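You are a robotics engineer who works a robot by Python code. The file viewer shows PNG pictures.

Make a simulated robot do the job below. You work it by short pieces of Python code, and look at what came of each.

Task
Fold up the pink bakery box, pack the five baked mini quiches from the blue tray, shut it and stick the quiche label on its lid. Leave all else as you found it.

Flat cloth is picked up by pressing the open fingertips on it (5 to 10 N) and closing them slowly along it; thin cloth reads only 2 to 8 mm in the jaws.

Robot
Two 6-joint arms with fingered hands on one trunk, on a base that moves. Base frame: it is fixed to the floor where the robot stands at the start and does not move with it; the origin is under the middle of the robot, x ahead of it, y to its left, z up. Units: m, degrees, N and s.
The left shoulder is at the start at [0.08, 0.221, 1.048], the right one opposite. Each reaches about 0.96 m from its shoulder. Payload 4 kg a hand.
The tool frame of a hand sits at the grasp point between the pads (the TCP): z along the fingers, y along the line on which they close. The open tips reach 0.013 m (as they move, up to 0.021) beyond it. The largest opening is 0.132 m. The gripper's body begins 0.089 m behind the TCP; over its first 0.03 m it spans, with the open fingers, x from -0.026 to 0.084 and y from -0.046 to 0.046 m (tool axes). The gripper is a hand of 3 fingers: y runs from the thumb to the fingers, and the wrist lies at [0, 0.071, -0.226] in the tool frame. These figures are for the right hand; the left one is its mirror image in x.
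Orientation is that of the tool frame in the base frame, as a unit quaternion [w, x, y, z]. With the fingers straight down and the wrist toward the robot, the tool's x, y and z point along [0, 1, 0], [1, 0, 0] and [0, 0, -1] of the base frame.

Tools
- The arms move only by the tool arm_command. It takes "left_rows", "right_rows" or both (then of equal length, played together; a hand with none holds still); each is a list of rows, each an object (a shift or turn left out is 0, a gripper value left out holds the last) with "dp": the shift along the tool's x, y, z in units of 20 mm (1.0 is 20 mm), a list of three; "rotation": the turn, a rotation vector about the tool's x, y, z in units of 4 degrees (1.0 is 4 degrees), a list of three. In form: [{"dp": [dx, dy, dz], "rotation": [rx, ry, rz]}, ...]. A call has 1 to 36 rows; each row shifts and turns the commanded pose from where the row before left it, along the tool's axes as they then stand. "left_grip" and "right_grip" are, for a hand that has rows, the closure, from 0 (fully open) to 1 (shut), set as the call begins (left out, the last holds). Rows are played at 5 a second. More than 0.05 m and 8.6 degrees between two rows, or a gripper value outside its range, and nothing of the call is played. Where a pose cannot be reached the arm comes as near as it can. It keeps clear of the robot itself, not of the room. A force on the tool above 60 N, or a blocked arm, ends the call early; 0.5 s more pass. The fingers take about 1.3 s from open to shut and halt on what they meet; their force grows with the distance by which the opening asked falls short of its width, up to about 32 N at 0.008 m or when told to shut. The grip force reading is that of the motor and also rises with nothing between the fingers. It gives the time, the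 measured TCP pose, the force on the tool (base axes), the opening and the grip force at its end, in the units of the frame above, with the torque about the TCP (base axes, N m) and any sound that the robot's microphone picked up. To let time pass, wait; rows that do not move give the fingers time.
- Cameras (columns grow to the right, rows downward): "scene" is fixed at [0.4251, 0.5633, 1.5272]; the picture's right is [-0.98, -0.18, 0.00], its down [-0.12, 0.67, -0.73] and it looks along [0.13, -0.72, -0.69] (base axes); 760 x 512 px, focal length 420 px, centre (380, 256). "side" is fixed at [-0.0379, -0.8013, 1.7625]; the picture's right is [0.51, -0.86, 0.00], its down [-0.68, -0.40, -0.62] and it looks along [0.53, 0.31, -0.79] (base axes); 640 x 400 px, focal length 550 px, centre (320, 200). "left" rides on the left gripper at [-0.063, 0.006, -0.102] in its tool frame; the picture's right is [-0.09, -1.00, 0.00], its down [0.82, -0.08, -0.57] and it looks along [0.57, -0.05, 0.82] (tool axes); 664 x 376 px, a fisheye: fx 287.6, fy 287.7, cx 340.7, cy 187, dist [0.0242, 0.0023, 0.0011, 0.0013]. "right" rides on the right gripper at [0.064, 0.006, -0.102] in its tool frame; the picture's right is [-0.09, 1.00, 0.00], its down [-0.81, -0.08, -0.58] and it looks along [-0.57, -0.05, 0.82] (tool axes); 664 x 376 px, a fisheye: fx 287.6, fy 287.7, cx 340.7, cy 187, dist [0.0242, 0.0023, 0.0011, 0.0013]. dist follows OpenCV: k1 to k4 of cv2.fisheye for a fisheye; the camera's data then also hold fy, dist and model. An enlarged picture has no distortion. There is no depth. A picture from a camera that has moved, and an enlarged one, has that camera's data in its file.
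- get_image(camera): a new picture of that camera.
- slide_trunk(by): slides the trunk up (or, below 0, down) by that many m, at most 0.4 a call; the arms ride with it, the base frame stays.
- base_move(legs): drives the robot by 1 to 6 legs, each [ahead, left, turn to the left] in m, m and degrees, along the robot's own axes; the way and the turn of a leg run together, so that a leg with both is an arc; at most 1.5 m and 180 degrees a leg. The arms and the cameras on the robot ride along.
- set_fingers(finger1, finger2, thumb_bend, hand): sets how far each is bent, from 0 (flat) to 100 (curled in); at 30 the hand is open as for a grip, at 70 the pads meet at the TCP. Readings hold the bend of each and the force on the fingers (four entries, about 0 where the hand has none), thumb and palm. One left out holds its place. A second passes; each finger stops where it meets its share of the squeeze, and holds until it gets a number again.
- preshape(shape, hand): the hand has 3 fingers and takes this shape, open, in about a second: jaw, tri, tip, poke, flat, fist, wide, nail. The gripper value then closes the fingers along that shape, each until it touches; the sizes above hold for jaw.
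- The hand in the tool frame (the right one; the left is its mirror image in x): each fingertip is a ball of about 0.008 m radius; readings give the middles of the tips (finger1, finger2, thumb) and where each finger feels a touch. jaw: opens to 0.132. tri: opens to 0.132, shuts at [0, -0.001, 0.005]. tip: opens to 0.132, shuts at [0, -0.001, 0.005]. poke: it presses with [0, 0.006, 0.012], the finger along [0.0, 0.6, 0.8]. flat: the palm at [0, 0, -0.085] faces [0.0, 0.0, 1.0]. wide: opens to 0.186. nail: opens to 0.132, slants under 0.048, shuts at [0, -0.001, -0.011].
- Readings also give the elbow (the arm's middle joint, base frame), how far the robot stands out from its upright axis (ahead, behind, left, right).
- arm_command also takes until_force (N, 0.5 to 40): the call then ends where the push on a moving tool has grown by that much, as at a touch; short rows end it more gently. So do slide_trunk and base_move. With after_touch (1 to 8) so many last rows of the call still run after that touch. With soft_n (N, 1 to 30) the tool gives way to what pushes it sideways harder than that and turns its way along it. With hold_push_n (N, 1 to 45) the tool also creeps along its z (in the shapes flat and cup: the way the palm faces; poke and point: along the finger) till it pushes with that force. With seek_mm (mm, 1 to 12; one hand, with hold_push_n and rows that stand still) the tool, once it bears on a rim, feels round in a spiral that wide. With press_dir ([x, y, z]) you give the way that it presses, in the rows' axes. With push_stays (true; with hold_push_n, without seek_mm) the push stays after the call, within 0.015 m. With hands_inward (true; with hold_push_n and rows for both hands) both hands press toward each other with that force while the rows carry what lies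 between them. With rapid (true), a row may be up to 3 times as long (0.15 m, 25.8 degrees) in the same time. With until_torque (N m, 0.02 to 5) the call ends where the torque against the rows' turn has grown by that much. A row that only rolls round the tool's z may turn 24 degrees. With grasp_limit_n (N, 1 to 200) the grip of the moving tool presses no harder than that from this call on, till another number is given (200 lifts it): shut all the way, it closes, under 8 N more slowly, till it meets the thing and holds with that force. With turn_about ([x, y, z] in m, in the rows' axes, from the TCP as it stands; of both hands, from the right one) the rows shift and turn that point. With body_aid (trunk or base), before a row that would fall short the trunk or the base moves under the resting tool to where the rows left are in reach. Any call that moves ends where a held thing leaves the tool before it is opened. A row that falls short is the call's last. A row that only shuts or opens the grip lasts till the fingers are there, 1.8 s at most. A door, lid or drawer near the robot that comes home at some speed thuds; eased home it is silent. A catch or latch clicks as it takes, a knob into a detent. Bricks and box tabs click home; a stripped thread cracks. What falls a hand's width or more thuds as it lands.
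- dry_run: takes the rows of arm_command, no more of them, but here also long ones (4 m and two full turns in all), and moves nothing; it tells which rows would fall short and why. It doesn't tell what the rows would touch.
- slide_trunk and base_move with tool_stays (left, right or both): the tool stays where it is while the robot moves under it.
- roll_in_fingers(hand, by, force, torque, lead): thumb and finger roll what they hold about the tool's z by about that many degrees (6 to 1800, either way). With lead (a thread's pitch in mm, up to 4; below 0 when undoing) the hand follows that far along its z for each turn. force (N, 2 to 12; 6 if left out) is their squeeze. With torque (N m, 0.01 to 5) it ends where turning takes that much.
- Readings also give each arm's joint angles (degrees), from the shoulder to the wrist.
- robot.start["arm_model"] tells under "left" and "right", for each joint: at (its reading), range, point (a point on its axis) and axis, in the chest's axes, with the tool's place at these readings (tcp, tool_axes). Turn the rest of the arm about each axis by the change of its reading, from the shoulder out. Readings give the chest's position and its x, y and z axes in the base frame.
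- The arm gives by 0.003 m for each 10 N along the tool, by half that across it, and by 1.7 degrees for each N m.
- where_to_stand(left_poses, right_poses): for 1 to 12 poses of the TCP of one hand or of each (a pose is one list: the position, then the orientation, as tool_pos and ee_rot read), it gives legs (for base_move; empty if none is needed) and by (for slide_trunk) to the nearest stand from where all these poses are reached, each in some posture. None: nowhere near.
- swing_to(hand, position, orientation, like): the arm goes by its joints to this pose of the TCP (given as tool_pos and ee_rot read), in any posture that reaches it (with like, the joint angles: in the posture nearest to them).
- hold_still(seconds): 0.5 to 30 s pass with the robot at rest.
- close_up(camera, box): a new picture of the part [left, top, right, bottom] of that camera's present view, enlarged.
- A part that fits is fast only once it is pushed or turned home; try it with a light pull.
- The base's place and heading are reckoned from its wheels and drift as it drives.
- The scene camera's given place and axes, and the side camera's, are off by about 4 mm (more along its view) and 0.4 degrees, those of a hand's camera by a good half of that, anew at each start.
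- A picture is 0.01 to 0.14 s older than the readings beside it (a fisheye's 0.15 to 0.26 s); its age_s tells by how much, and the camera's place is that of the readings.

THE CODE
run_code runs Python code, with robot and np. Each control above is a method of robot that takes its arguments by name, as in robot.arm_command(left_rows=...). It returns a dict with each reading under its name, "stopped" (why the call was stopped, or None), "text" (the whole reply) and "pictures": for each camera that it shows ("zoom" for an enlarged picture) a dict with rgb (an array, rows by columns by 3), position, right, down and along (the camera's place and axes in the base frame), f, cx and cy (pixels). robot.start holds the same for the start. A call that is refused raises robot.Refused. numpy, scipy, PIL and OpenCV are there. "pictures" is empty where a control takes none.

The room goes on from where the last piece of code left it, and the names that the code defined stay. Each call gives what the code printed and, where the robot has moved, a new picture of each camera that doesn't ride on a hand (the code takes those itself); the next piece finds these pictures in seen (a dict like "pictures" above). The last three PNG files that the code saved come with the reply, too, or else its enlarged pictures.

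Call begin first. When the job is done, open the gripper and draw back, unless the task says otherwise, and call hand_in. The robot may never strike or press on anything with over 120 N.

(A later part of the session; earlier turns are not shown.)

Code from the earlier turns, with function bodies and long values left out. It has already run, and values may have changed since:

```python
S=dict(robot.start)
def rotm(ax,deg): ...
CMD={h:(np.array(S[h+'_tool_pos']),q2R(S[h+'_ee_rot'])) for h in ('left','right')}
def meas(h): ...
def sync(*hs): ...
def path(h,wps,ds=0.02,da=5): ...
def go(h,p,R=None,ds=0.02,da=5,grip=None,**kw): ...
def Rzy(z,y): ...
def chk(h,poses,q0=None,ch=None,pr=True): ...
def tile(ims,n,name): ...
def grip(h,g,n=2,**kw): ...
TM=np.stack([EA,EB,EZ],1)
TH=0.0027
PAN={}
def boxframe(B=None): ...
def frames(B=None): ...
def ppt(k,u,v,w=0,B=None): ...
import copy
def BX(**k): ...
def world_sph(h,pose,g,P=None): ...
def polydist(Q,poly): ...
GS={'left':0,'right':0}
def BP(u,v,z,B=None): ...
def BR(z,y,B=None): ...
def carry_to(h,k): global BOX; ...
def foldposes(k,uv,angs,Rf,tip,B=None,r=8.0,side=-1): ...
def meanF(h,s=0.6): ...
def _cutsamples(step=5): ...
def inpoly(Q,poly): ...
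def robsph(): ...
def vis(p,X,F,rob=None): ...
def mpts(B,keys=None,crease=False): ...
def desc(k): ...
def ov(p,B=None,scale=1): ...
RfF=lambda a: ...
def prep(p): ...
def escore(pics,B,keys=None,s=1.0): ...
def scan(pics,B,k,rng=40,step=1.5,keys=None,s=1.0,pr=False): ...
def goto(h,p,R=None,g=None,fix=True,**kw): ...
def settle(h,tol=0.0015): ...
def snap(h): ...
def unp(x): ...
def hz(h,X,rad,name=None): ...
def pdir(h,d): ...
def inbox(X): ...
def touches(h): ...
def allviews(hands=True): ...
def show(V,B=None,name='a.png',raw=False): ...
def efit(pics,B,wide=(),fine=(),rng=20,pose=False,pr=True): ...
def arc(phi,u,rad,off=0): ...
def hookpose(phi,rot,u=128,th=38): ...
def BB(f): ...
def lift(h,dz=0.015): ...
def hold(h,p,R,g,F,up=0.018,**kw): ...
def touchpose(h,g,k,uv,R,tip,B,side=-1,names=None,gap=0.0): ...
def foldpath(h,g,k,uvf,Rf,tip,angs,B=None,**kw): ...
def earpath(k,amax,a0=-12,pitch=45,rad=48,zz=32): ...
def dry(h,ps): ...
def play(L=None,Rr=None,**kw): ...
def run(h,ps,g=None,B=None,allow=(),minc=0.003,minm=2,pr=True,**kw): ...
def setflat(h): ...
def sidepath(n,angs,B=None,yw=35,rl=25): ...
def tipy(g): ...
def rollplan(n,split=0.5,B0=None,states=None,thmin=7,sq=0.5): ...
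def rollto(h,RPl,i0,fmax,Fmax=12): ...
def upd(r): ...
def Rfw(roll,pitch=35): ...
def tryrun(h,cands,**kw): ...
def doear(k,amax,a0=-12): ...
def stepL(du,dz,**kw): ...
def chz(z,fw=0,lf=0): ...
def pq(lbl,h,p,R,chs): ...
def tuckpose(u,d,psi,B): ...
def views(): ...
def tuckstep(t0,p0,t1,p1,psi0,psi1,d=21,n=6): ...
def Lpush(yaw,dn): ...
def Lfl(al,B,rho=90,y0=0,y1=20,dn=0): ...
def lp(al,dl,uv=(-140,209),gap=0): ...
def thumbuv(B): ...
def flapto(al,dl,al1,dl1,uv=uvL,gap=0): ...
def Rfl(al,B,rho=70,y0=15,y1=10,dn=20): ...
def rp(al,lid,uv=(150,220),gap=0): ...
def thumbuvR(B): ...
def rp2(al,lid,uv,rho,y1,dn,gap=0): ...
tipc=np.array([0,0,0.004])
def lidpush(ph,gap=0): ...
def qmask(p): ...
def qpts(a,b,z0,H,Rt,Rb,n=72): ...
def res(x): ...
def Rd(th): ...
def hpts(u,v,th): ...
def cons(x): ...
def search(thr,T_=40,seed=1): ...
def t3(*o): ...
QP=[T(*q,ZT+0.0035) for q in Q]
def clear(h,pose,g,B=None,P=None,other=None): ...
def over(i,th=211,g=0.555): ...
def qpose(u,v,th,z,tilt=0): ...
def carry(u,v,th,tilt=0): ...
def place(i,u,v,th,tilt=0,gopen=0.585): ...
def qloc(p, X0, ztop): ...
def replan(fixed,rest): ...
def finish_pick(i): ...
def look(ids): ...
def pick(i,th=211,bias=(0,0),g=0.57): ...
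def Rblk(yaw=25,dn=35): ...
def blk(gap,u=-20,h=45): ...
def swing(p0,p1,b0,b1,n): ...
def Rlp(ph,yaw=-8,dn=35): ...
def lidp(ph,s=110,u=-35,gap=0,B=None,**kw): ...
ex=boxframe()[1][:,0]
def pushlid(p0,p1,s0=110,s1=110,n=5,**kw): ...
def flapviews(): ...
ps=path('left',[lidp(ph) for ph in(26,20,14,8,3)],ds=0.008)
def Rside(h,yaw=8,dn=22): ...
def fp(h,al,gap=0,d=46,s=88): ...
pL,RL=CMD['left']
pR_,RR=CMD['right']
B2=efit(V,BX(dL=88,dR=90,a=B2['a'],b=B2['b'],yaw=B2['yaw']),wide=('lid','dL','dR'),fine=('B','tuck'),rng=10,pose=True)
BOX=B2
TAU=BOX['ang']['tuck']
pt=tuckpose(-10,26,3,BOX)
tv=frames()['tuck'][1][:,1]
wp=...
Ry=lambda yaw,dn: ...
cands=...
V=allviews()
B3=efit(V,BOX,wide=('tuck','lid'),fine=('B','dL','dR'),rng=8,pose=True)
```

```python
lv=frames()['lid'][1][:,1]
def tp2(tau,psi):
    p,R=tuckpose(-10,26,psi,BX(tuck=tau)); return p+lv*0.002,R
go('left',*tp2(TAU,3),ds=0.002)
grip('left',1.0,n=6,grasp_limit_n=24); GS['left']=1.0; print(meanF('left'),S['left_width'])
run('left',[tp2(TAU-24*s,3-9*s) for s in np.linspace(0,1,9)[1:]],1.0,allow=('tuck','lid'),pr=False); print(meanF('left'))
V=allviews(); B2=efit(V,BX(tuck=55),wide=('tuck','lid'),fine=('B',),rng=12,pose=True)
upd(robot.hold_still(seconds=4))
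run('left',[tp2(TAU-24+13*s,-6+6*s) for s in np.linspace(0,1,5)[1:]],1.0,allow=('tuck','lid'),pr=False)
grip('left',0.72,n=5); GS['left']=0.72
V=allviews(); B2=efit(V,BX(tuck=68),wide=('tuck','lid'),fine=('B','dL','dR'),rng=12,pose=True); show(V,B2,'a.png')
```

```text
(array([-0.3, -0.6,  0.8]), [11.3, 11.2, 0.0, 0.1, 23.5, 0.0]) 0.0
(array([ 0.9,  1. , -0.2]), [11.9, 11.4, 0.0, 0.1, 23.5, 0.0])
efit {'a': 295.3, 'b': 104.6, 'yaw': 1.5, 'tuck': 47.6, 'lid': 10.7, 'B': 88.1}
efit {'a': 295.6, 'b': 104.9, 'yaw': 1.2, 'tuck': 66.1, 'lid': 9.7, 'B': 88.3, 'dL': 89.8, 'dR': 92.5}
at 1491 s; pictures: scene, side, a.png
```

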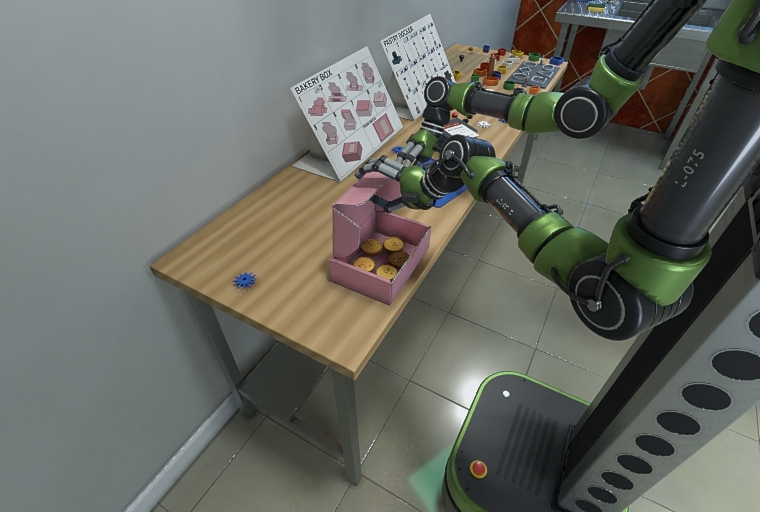

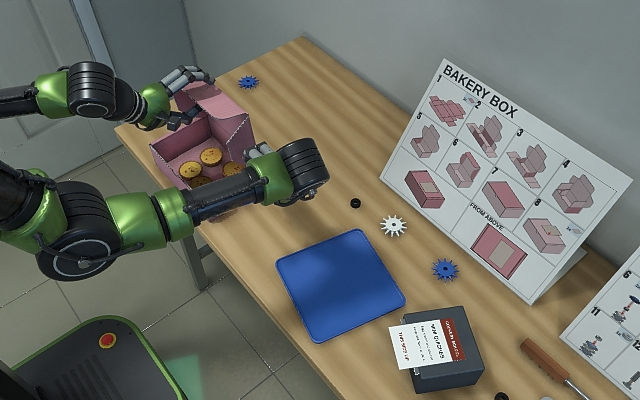

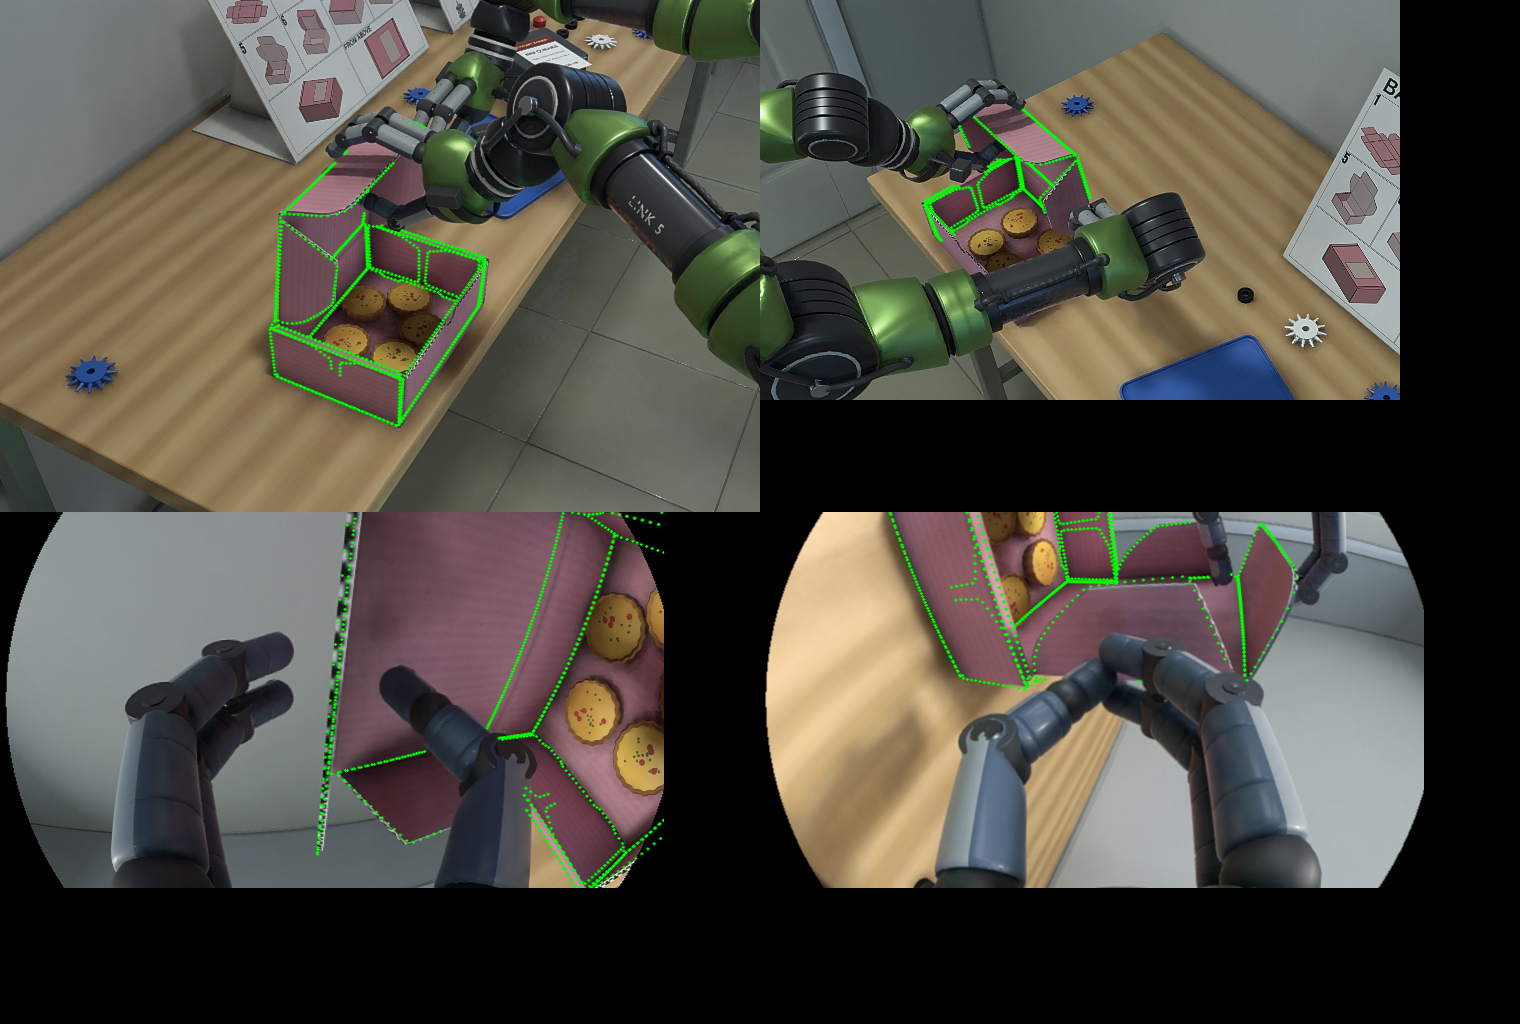

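```python
BOX=B2; ex,ey=boxframe()[1][:,0],boxframe()[1][:,1]
for i,(u,v) in {0:(61.5,0.5),2:(28,45),1:(20,-37.5),4:(-35,-30.5),3:(-39,29.5)}.items(): QP[i]=BP(u,v,1.35)
p,R=CMD['left']; tv=frames()['tuck'][1][:,1]; pb=lidp(9,gap=0.014)
wp=[(p+tv*0.062,R),(BP(-75,-25,240),Ry(70,12)),(BP(-165,0,215),Ry(35,18)),(pb[0]-ex*0.11,pb[1]),pb]
run('left',path('left',wp,da=5),0.72,allow=('tuck',)) if False else None
run('left',path('left',wp[:3],da=5),0.72,allow=('tuck',))
run('left',path('left',wp[3:],da=5),1.0); settle('left')
run('right',path('right',[(BP(170,-110,130),Rblk()),blk(0.03),blk(0.001)],ds=0.015),1.0,allow=('F',)); settle('right',0.0008)
pushlid(9,26,until_force=3)
V=allviews(); B2=efit(V,BX(lid=24,B=89),wide=('lid','dL','dR'),fine=('B','tuck'),rng=10,pose=True)
if abs(S['left_wrist_force'][0])<2.5:
    pushlid(26,36,n=3,until_force=2.5)
    V=allviews(); B2=efit(V,BX(lid=34,B=89),wide=('lid','dL','dR'),fine=('B','tuck','tilt'),rng=10,pose=True)
tile(flapviews()+[ov(V[0],B2),ov(V[1],B2)],2,'b.png')
```

```text
left worst margin 27.2 end q [ 19.  -4. 102.  30. -88. -72.] min elbow z 1.146 min wrist z 1.153 min|q5| 58
   n=17 maxdq=12 near: {'tuck': '12 f1_tip @11'}
left worst margin 21.4 end q [ -2.  30.  61.  15. -89. -95.] min elbow z 1.148 min wrist z 1.157 min|q5| 89
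   n=16 maxdq=6 near: {}
right worst margin 25.3 end q [-23.  -8.  85.  11. -67. -47.] min elbow z 1.147 min wrist z 1.035 min|q5| 66
   n=26 maxdq=4 near: {'F': '1 f2_1 @25'}
L (array([-0.9,  1.5,  0.6]), [0.1, 0.0, 0.1, 0.0, 0.0, 0.0]) R [-0.9  0.3 -0.3] [0.0, 0.1, 0.0, 0.1, 0.1, 0.0]
efit {'a': 294.0, 'b': 101.4, 'yaw': 1.0, 'lid': 21.7, 'dL': 87.4, 'dR': 79.8, 'B': 88.6, 'tuck': 71.3}
L (array([-0.9,  0.7,  1.4]), [0.1, 0.1, 0.0, 0.1, 0.0, 0.0]) R [-0.6 -1.   0.4] [0.1, 1.2, 0.1, 0.0, 0.0, 0.0]
efit {'a': 294.0, 'b': 102.0, 'yaw': 0.9, 'lid': 28.4, 'dL': 87.0, 'dR': 78.7, 'B': 88.6, 'tuck': 69.3, 'tilt': 0.1}
at 1513 s; pictures: scene, side, b.png
```

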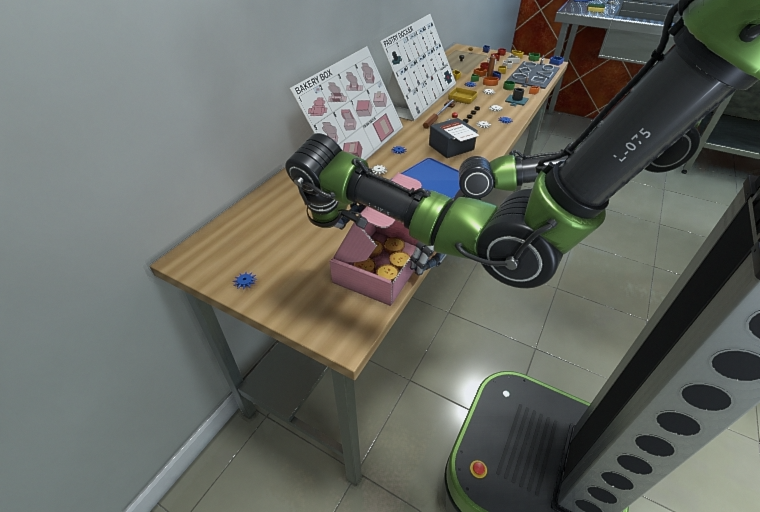

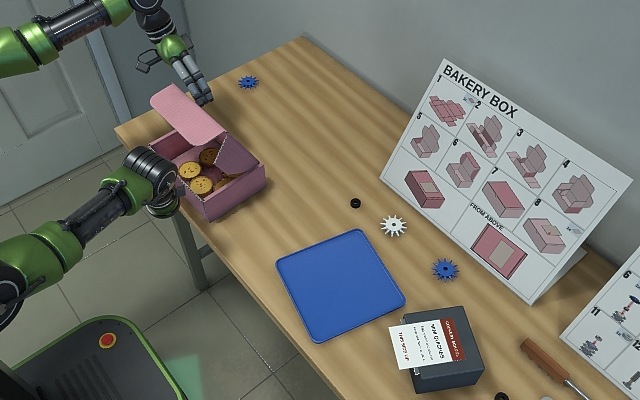

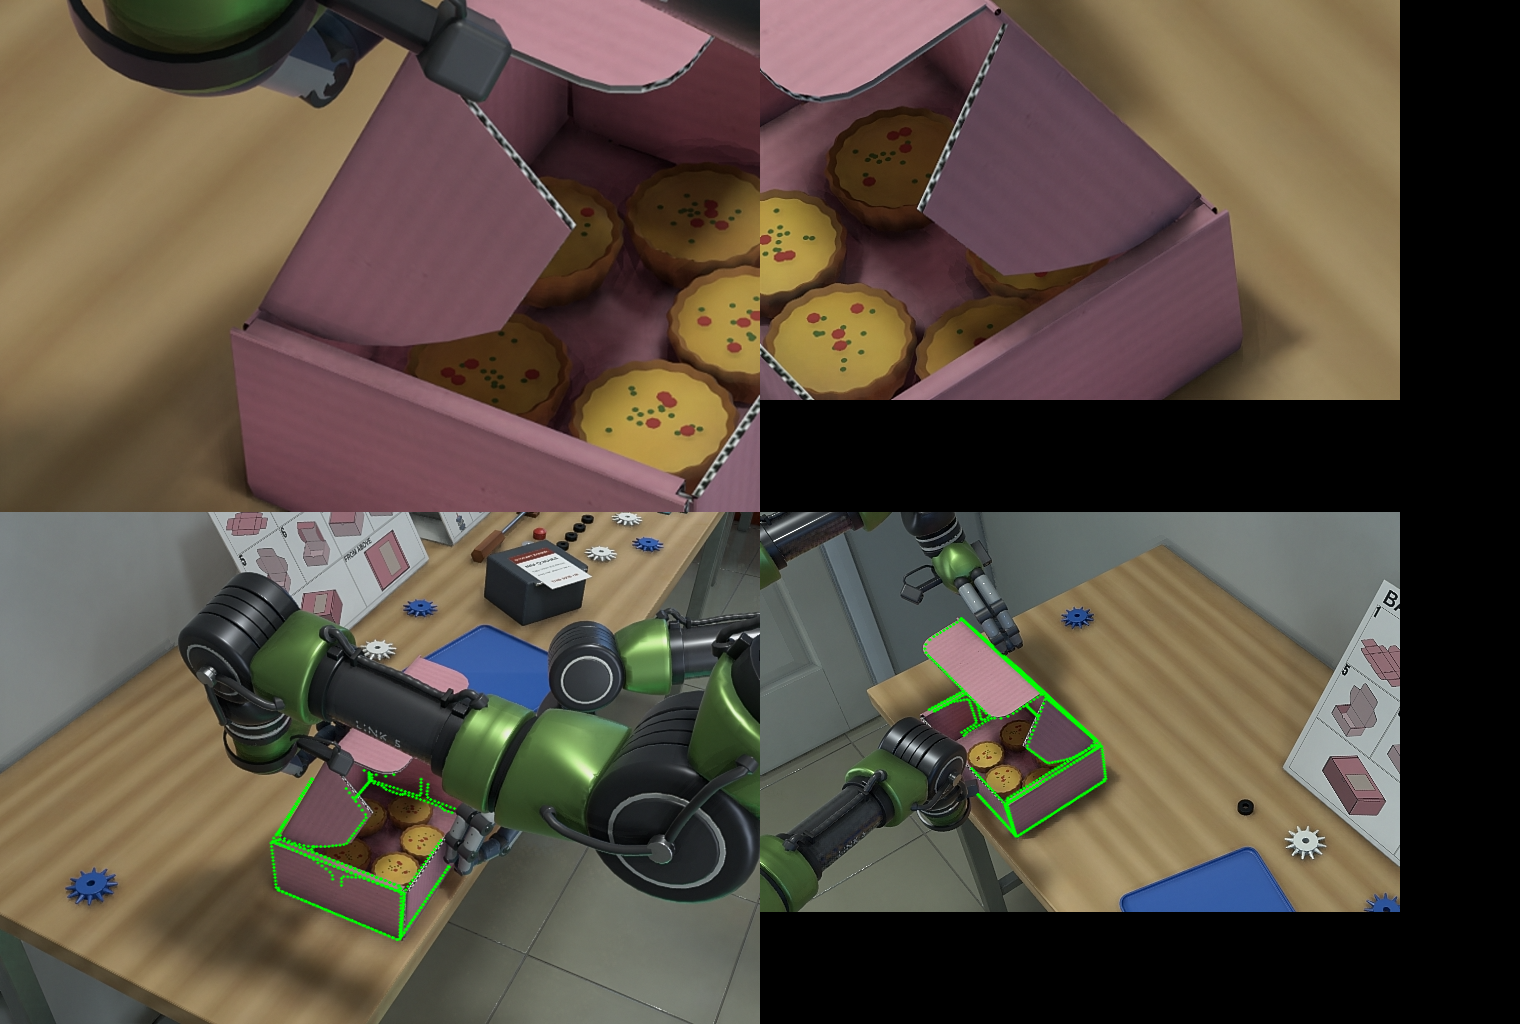

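```python
for a,b in((36,40),(40,44),(44,49)):
    pushlid(a,b,n=2,until_force=2.5)
    if np.linalg.norm(S['left_mean force'])>3.2: break
V=allviews(); B2=efit(V,BX(lid=b-7,B=89,a=B2['a'],b=B2['b'],yaw=B2['yaw']),wide=('lid','tuck'),fine=('B','dL','dR','tilt'),rng=10,pose=True)
tile(flapviews()+[ov(V[0],B2),ov(V[1],B2)],2,'b.png')
```

```text
L (array([0. , 1.4, 0.2]), [0.0, 0.1, 0.0, 0.0, 0.0, 0.1]) R [-0.4 -1.   0. ] [0.0, 1.2, 0.1, 0.0, 0.0, 0.0]
L (array([ 0.8,  0.8, -0.4]), [0.0, 0.1, 0.0, 0.1, 0.1, 0.0]) R [-0.4 -1.1  0.3] [0.0, 1.2, 0.0, 0.0, 0.1, 0.0]
L (array([-0.2,  1.2,  0.1]), [0.0, 0.0, 0.0, 0.0, 0.0, 0.0]) R [-0.5 -1.4  0.1] [0.0, 1.3, 0.0, 0.1, 0.1, 0.0]
efit {'a': 294.4, 'b': 100.2, 'yaw': 1.9, 'lid': 46.7, 'tuck': 67.2, 'B': 88.4, 'dL': 86.4, 'dR': 95.7, 'tilt': 0.1}
at 1519 s; pictures: scene, side, b.png
```

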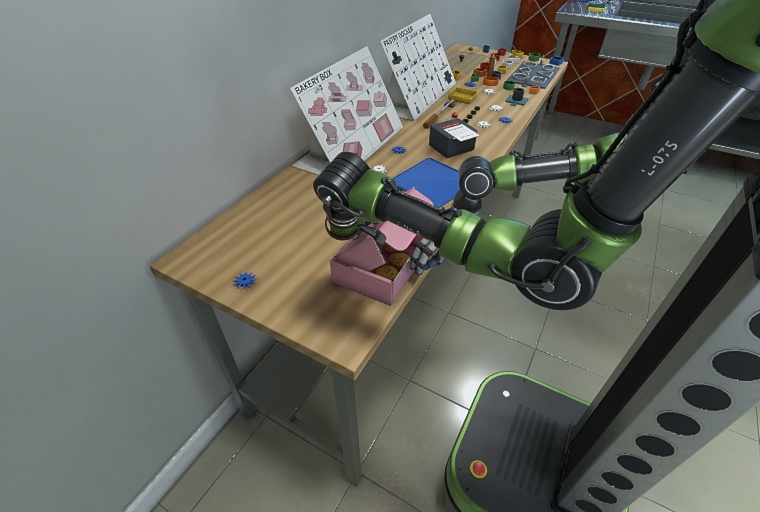

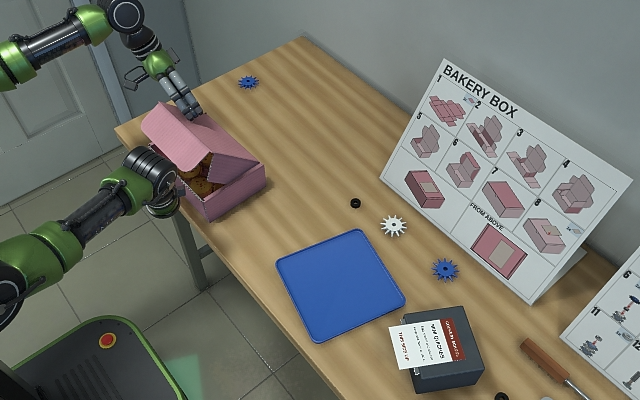

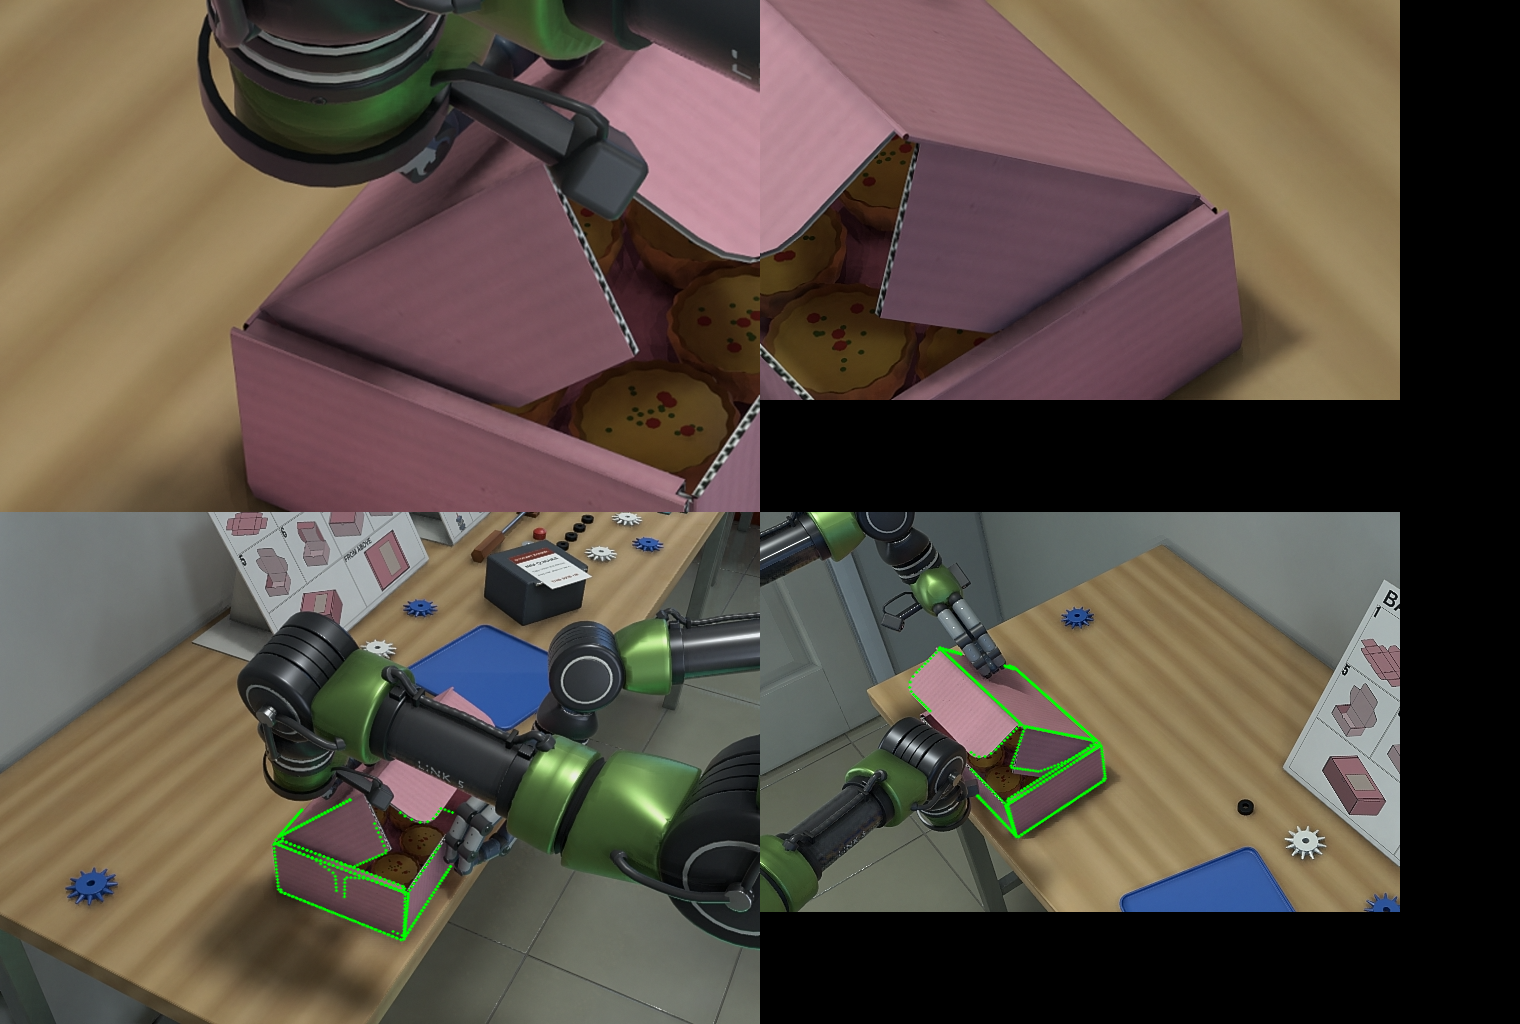

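```python
BOX=copy.deepcopy(B2); BOX['tilt']=0; BOX['ang'].update(dR=88,dL=88); BOX.update(b=0.1008,yaw=1.4)
PAN['lid']=(PAN['lid'][0],PAN['lid'][1],PAN['lid'][2],[(-97,149.7),(97,149.7),(97,298),(-97,298)])
ps=path('left',[lidp(42),lidp(34),lidp(26),lidp(22,85,-25),lidp(24,62,-20)],ds=0.008)
run('left',ps,1.0,BX(lid=20),allow=('lid','tuck','dL','dR','B'),pr=False)
V=allviews(); B2=efit(V,BX(lid=32),wide=('lid','tuck'),fine=('B',),rng=14,pose=True)
ps=path('left',[lidp(ph,62,-20) for ph in np.arange(28,51,3.5)],ds=0.004)
run('left',ps,1.0,BX(lid=50),allow=('lid','tuck','dL','dR','B'),pr=False); print(meanF('left'),meanF('right'))
V=allviews(); B2=efit(V,BX(lid=47),wide=('lid','tuck'),fine=('B',),rng=10,pose=True); show(V,B2,'a.png')
def Rtk(yaw=55,dn=32): return boxframe()[1]@rotm([0,0,1],-yaw)@rotm([0,1,0],-dn)@Rzy([-1,0,0],[0,0,1])
def tkp(ph,tau,d=44,gap=0,u=-5): return touchpose('right',1.0,'tuck',(u,298+d),Rtk(),tipc,BX(lid=ph,tuck=tau),gap=gap)
for ph,tau,d in((48,67,44),(50,90,44),(52,106,44),(63,106,44),(69,104,36),(73,102,28)):
    ps=tkp(ph,tau,d); w,o=chk('right',[ps],pr=False); sl=world_sph('left',lidp(ph,62,-20),1.0,chk('left',[lidp(ph,62,-20)],pr=False)[1][0][2])
    print(ph,tau,inbox(ps[0]),int(w),np.round(o[0][0]),{k:(round(v[0]*1000),v[1]) for k,v in clear('right',ps,1.0,BX(lid=ph,tuck=tau),o[0][2],sl).items() if v[0]<0.015 or k=='other'},'tip',inbox(ppt('tuck',0,366,0,BX(lid=ph,tuck=tau))))
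```

```text
efit {'a': 294.4, 'b': 100.3, 'yaw': 2.0, 'lid': 26.4, 'tuck': 70.6, 'B': 88.4}
(array([0.8, 1.8, 0.5]), [0.1, 0.0, 0.1, 0.0, 0.0, 0.0]) (array([ 0.1, -1.2, -0.3]), [0.0, 1.7, 0.0, 0.0, 0.0, 0.1])
efit {'a': 295.3, 'b': 99.3, 'yaw': 2.2, 'lid': 44.0, 'tuck': 70.2, 'B': 88.0}
48 67 [ -3.1 -76.2 169.8] 36 [-31. -14. 110.   2. -79.  -6.] {'tuck': (0, 'th_tip'), 'other': (75, 'f2_1/f1_0')} tip [ -0.  -91.4 148.8]
50 90 [ -3.1 -74.4 150. ] 39 [-31. -13. 107.   2. -75.  -6.] {'tuck': (0, 'f2_tip'), 'other': (70, 'f2_1/f1_0')} tip [ -0.  -77.6 121.1]
52 106 [ -3.1 -70.8 136.2] 41 [-30. -13. 104.   2. -73.  -6.] {'lid': (14, 'f2_1'), 'tuck': (0, 'f2_tip'), 'other': (64, 'f2_1/f1_1')} tip [  0.  -63.1 105.7]
63 106 [ -3.1 -81.  107.4] 46 [-31. -14. 100.   2. -68.  -5.] {'lid': (10, 'f2_1'), 'tuck': (0, 'f2_tip'), 'other': (63, 'f2_1/f1_1')} tip [ -0.  -66.6  78.1]
69 104 [ -3.1 -84.1  99.6] 48 [-32. -14.  99.   2. -67.  -5.] {'F': (13, 'th_tip'), 'lid': (5, 'f2_1'), 'tuck': (0, 'f2_tip'), 'other': (61, 'f2_1/f1_1')} tip [  0.  -68.7  63.2]
73 102 [ -3.1 -86.5  97.2] 48 [-32. -14.  98.   2. -66.  -5.] {'F': (11, 'th_tip'), 'lid': (1, 'f2_1'), 'tuck': (0, 'f2_1'), 'other': (59, 'f2_1/f1_1')} tip [ -0.  -70.   53.2]
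at 1528 s; pictures: scene, side, a.png
```

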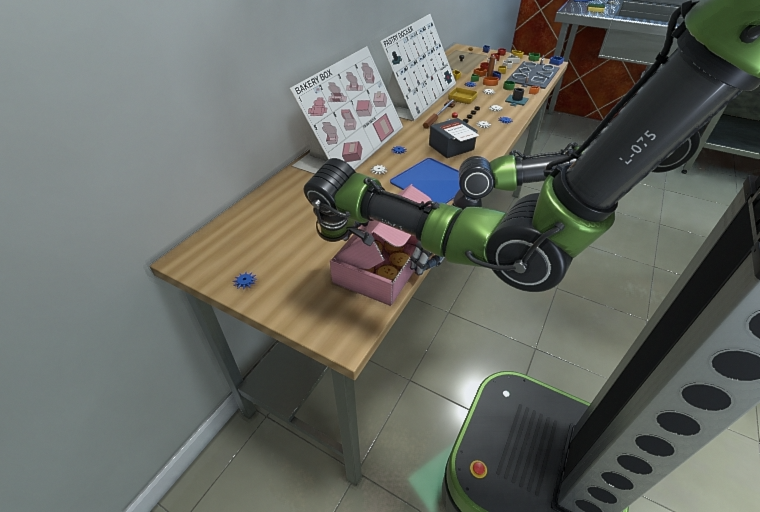

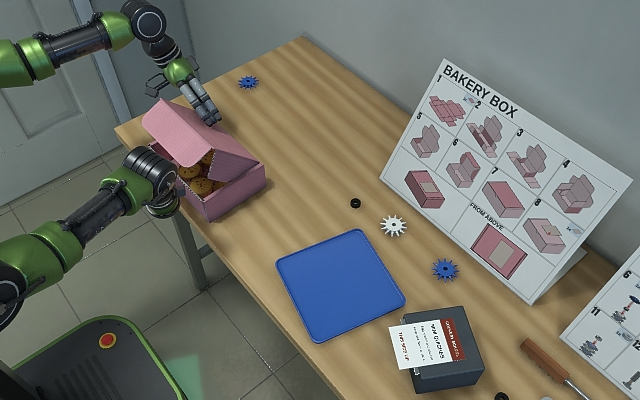

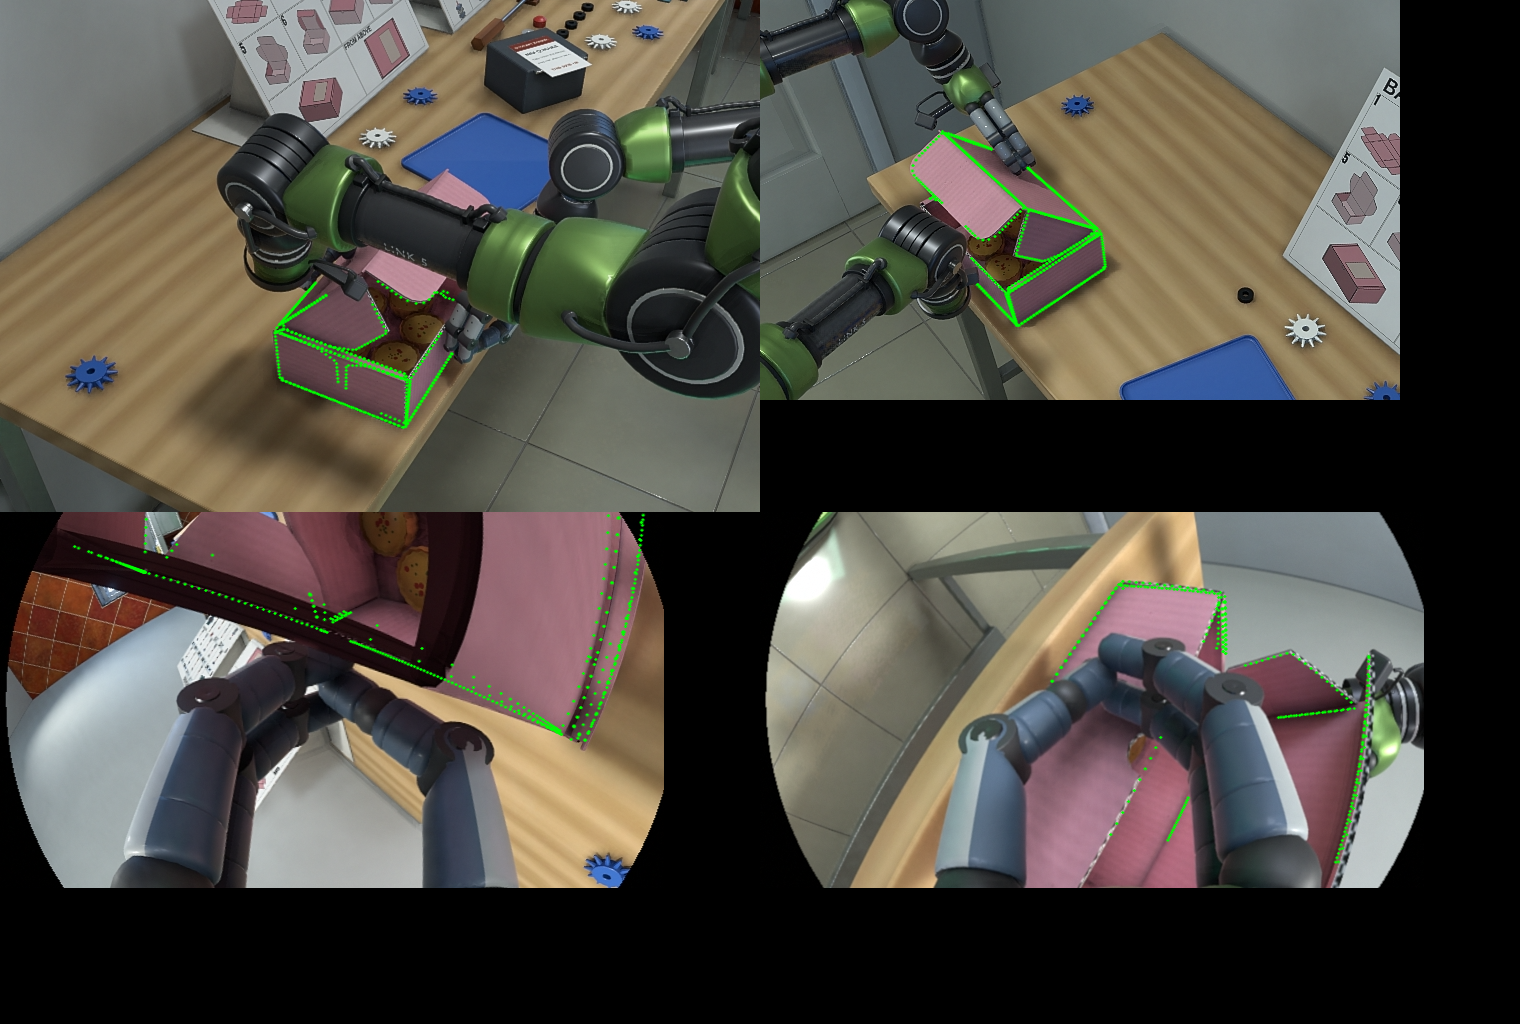

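```python
def camclear(ps,B):
    n,c,r=world_sph('left',ps,1.0); m=np.array([x in('cam','palm','bump','ring','wrist') for x in n]); F=frames(B); out={}
    for k in('lid','dL','tuck','TL'):
        l=(c[m]-F[k][0])@F[k][1]; out[k]=round(float((np.hypot(polydist(l[:,:2],PAN[k][3]),l[:,2])-r[m]-TH/2).min()*1000))
    return out
print(camclear(CMD['left'],B2))
go('left',CMD['left'][0]-ex*0.022,ds=0.005); print(meanF('left'),camclear(CMD['left'],B2))
for ph in(55,65,75,90): print(ph,camclear(lidp(ph,62,-42),BX(lid=ph)))
V=allviews(); B2=efit(V,B2,wide=('lid','tuck'),fine=('B','dL'),rng=8,pose=True); show(V,B2,'a.png')
```

```text
{'lid': -2, 'dL': -1, 'tuck': 2, 'TL': 80}
(array([0. , 1.2, 0.9]), [0.0, 0.2, 0.0, 0.1, 0.1, 0.1]) {'lid': 20, 'dL': 21, 'tuck': 24, 'TL': 85}
55 {'lid': 20, 'dL': 22, 'tuck': 24, 'TL': 77}
65 {'lid': 24, 'dL': 25, 'tuck': 27, 'TL': 68}
75 {'lid': 28, 'dL': 30, 'tuck': 32, 'TL': 54}
90 {'lid': 38, 'dL': 39, 'tuck': 41, 'TL': 34}
efit {'a': 294.3, 'b': 99.3, 'yaw': 1.7, 'lid': 44.0, 'tuck': 70.6, 'B': 87.8, 'dL': 88.2}
at 1531 s; pictures: scene, side, a.png
```

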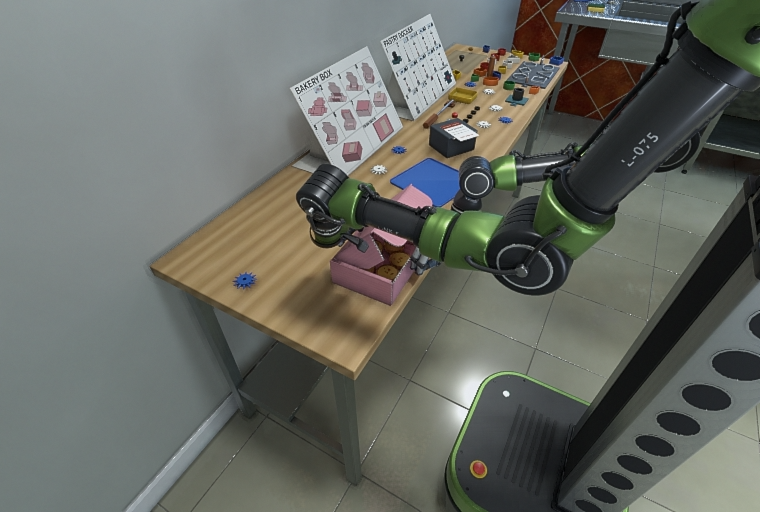

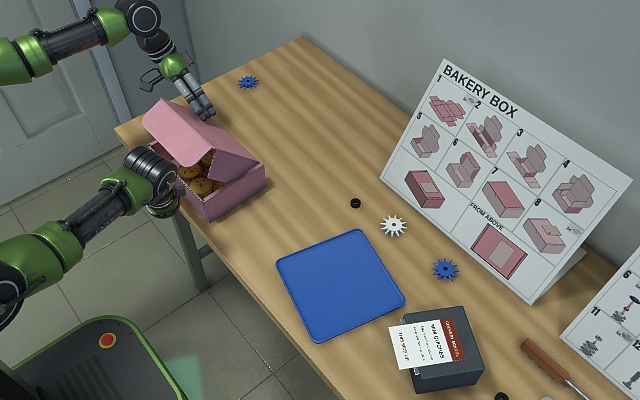

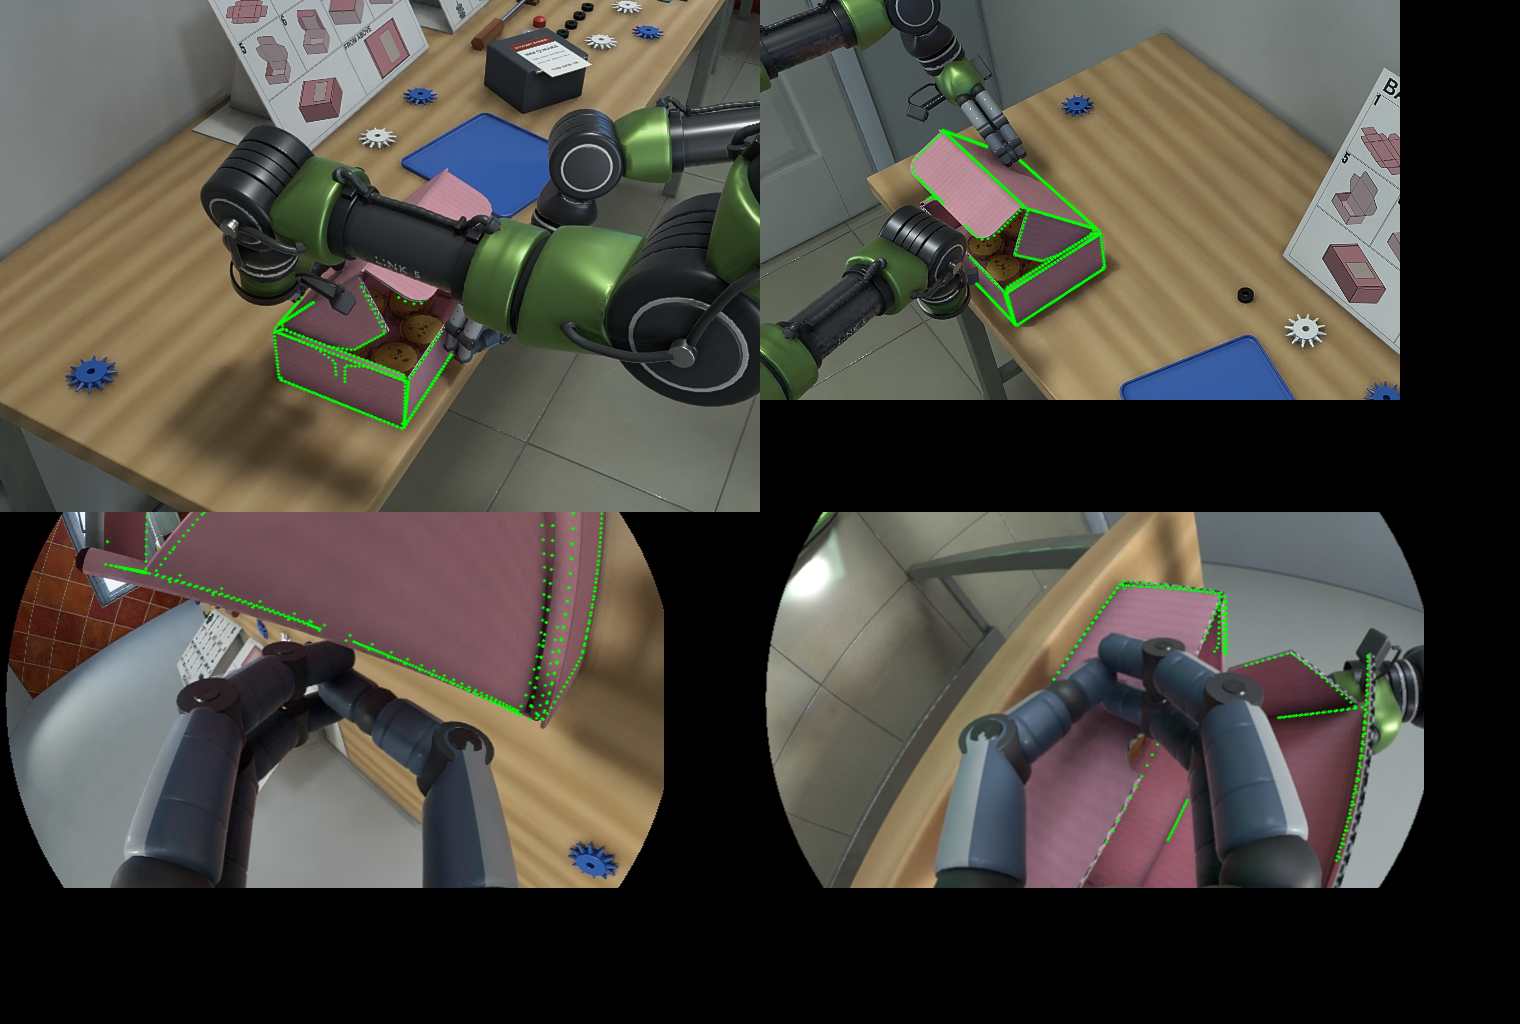

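```python
BOX=copy.deepcopy(B2)
def hgap(h,k,B):
    return clear(h,meas(h),1.0,B)[k]
print('model gap left/lid',hgap('left','lid',BOX))
phs=np.arange(40,56,0.5); e=[abs(((lidp(ph,62,-42)[0]-CMD['left'][0])@frames()['lid'][1][:,2])) for ph in phs]; PHB=phs[int(np.argmin(e))]-BOX['ang']['lid']; print('bias',PHB)
def L_(ph): return lidp(ph+PHB,62,-42)
run('left',path('left',[L_(44),L_(47),L_(50)],ds=0.003),1.0,BX(lid=50),allow=('lid','dL','B'),pr=False)
BOX['ang']['lid']=50
p,R=CMD['right']; p0=tkp(50,70,gap=0.015,u=-25)
run('right',path('right',[(p-ey*0.012,R)],ds=0.003),1.0,allow=('F',),pr=False)
V=allviews(); B2=efit(V,BOX,wide=('lid','tuck'),fine=('B','F'),rng=8,pose=True); BOX=copy.deepcopy(B2)
p0=tkp(BOX['ang']['lid'],70,gap=0.015,u=-25)
run('right',path('right',[(p-ey*0.06+[0,0,0.02],R),(BP(-15,-135,165),p0[1]),p0]),1.0); settle('right',0.001)
V=allviews(); B2=efit(V,BOX,wide=('lid','tuck'),fine=('B','F'),rng=8,pose=True); show(V,B2,'a.png')
```

```text
model gap left/lid (-0.00313502075572094, 'f1_tip')
bias 0.5210814329027826
efit {'a': 294.7, 'b': 99.3, 'yaw': 1.8, 'lid': 48.8, 'tuck': 68.5, 'B': 88.0, 'F': 87.2}
right worst margin 32.2 end q [-35. -13. 111.   1. -80.  -2.] min elbow z 1.149 min wrist z 1.043 min|q5| 67
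   n=12 maxdq=8 near: {}
efit {'a': 294.4, 'b': 97.2, 'yaw': 1.7, 'lid': 48.7, 'tuck': 71.2, 'B': 87.8, 'F': 86.3}
at 1538 s; pictures: scene, side, a.png
```

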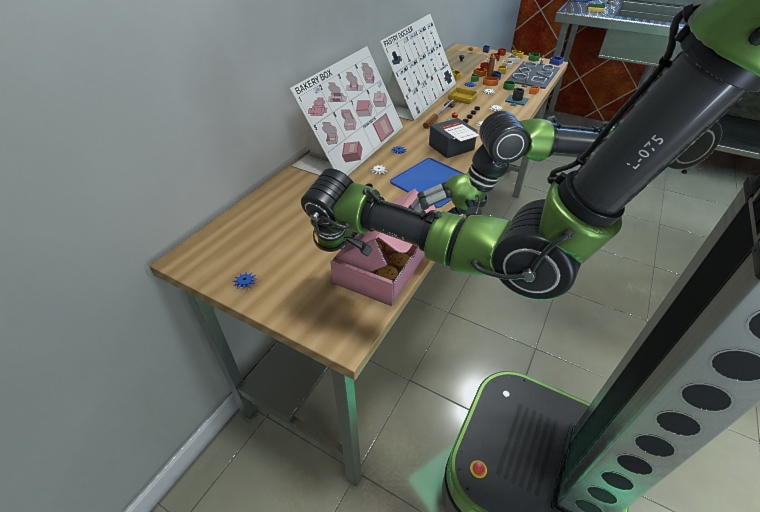

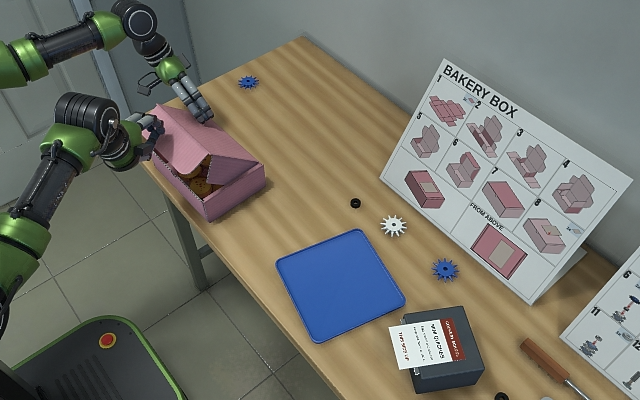

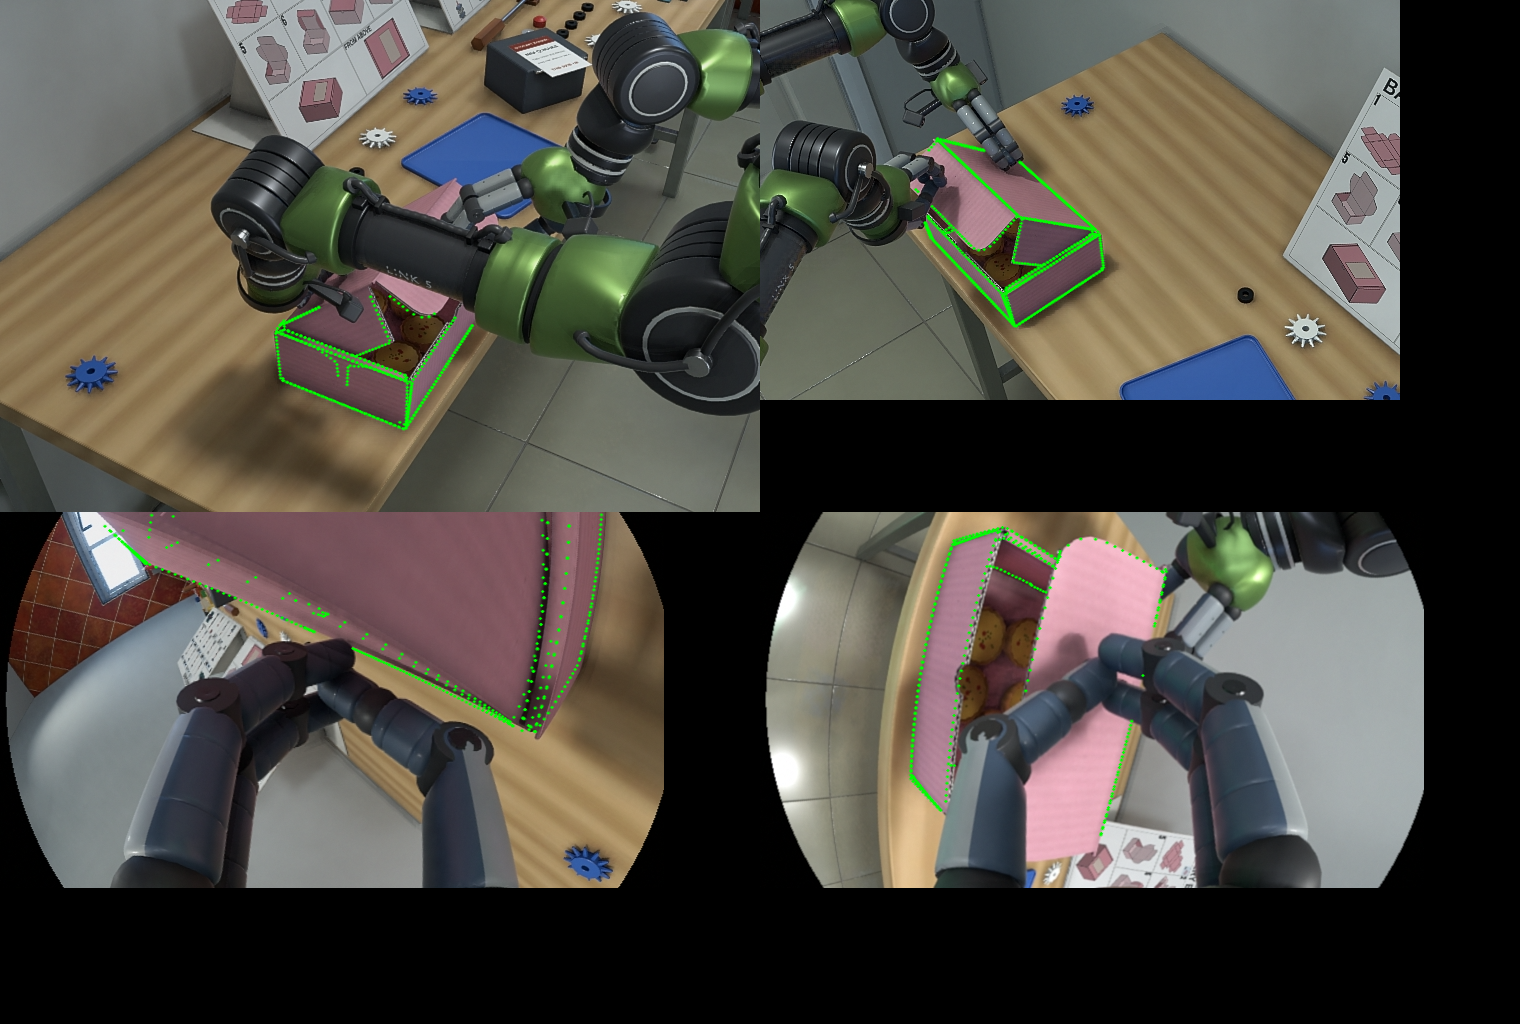

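```python
BOX=copy.deepcopy(B2); BOX['b']=0.0982
dLf=CMD['left'][0]-L_(48.7)[0]; print(np.round(TM.T@dLf*1000,1))
def L2(ph): p,R=L_(ph); return p+dLf,R
def both(a,b,n):
    Ls=[];Rs=[]
    for s in np.linspace(0,1,n+1)[1:]:
        ph,tau,d=np.array(a)+(np.array(b)-np.array(a))*s; Ls.append(L2(ph)); Rs.append(tkp(ph,tau,d,u=-25,gap=-0.001))
    return play(L=Ls,Rr=Rs)
go('right',*tkp(48.7,70,gap=0.002,u=-25),ds=0.005)
both((48.7,70,44),(54,104,44),12)
V=allviews(); B2=efit(V,BX(lid=54,tuck=103),wide=('lid','tuck'),fine=('B','F'),rng=10,pose=True); show(V,B2,'a.png')
print(np.round(TM.T@S['left_wrist_force'],1),np.round(TM.T@S['right_wrist_force'],1))
t_,Rb_=boxframe(B2); print('tip',np.round(Rb_.T@(ppt('tuck',0,366,0,B2)-t_)*1000,1),'wall top',np.round(Rb_.T@(ppt('F',0,-149.8,0,B2)-t_)*1000,1))
```

```text
[-0.1 -0.1 -0.8]
efit {'a': 296.4, 'b': 104.5, 'yaw': 1.7, 'lid': 58.6, 'tuck': 96.9, 'B': 88.8, 'F': 88.3}
[-1.  1.  1.] [ 0.  -3.1  1.7]
tip [  0.  -76.6  92. ] wall top [ -0.  -78.4  73.5]
at 1542 s; pictures: scene, side, a.png
```

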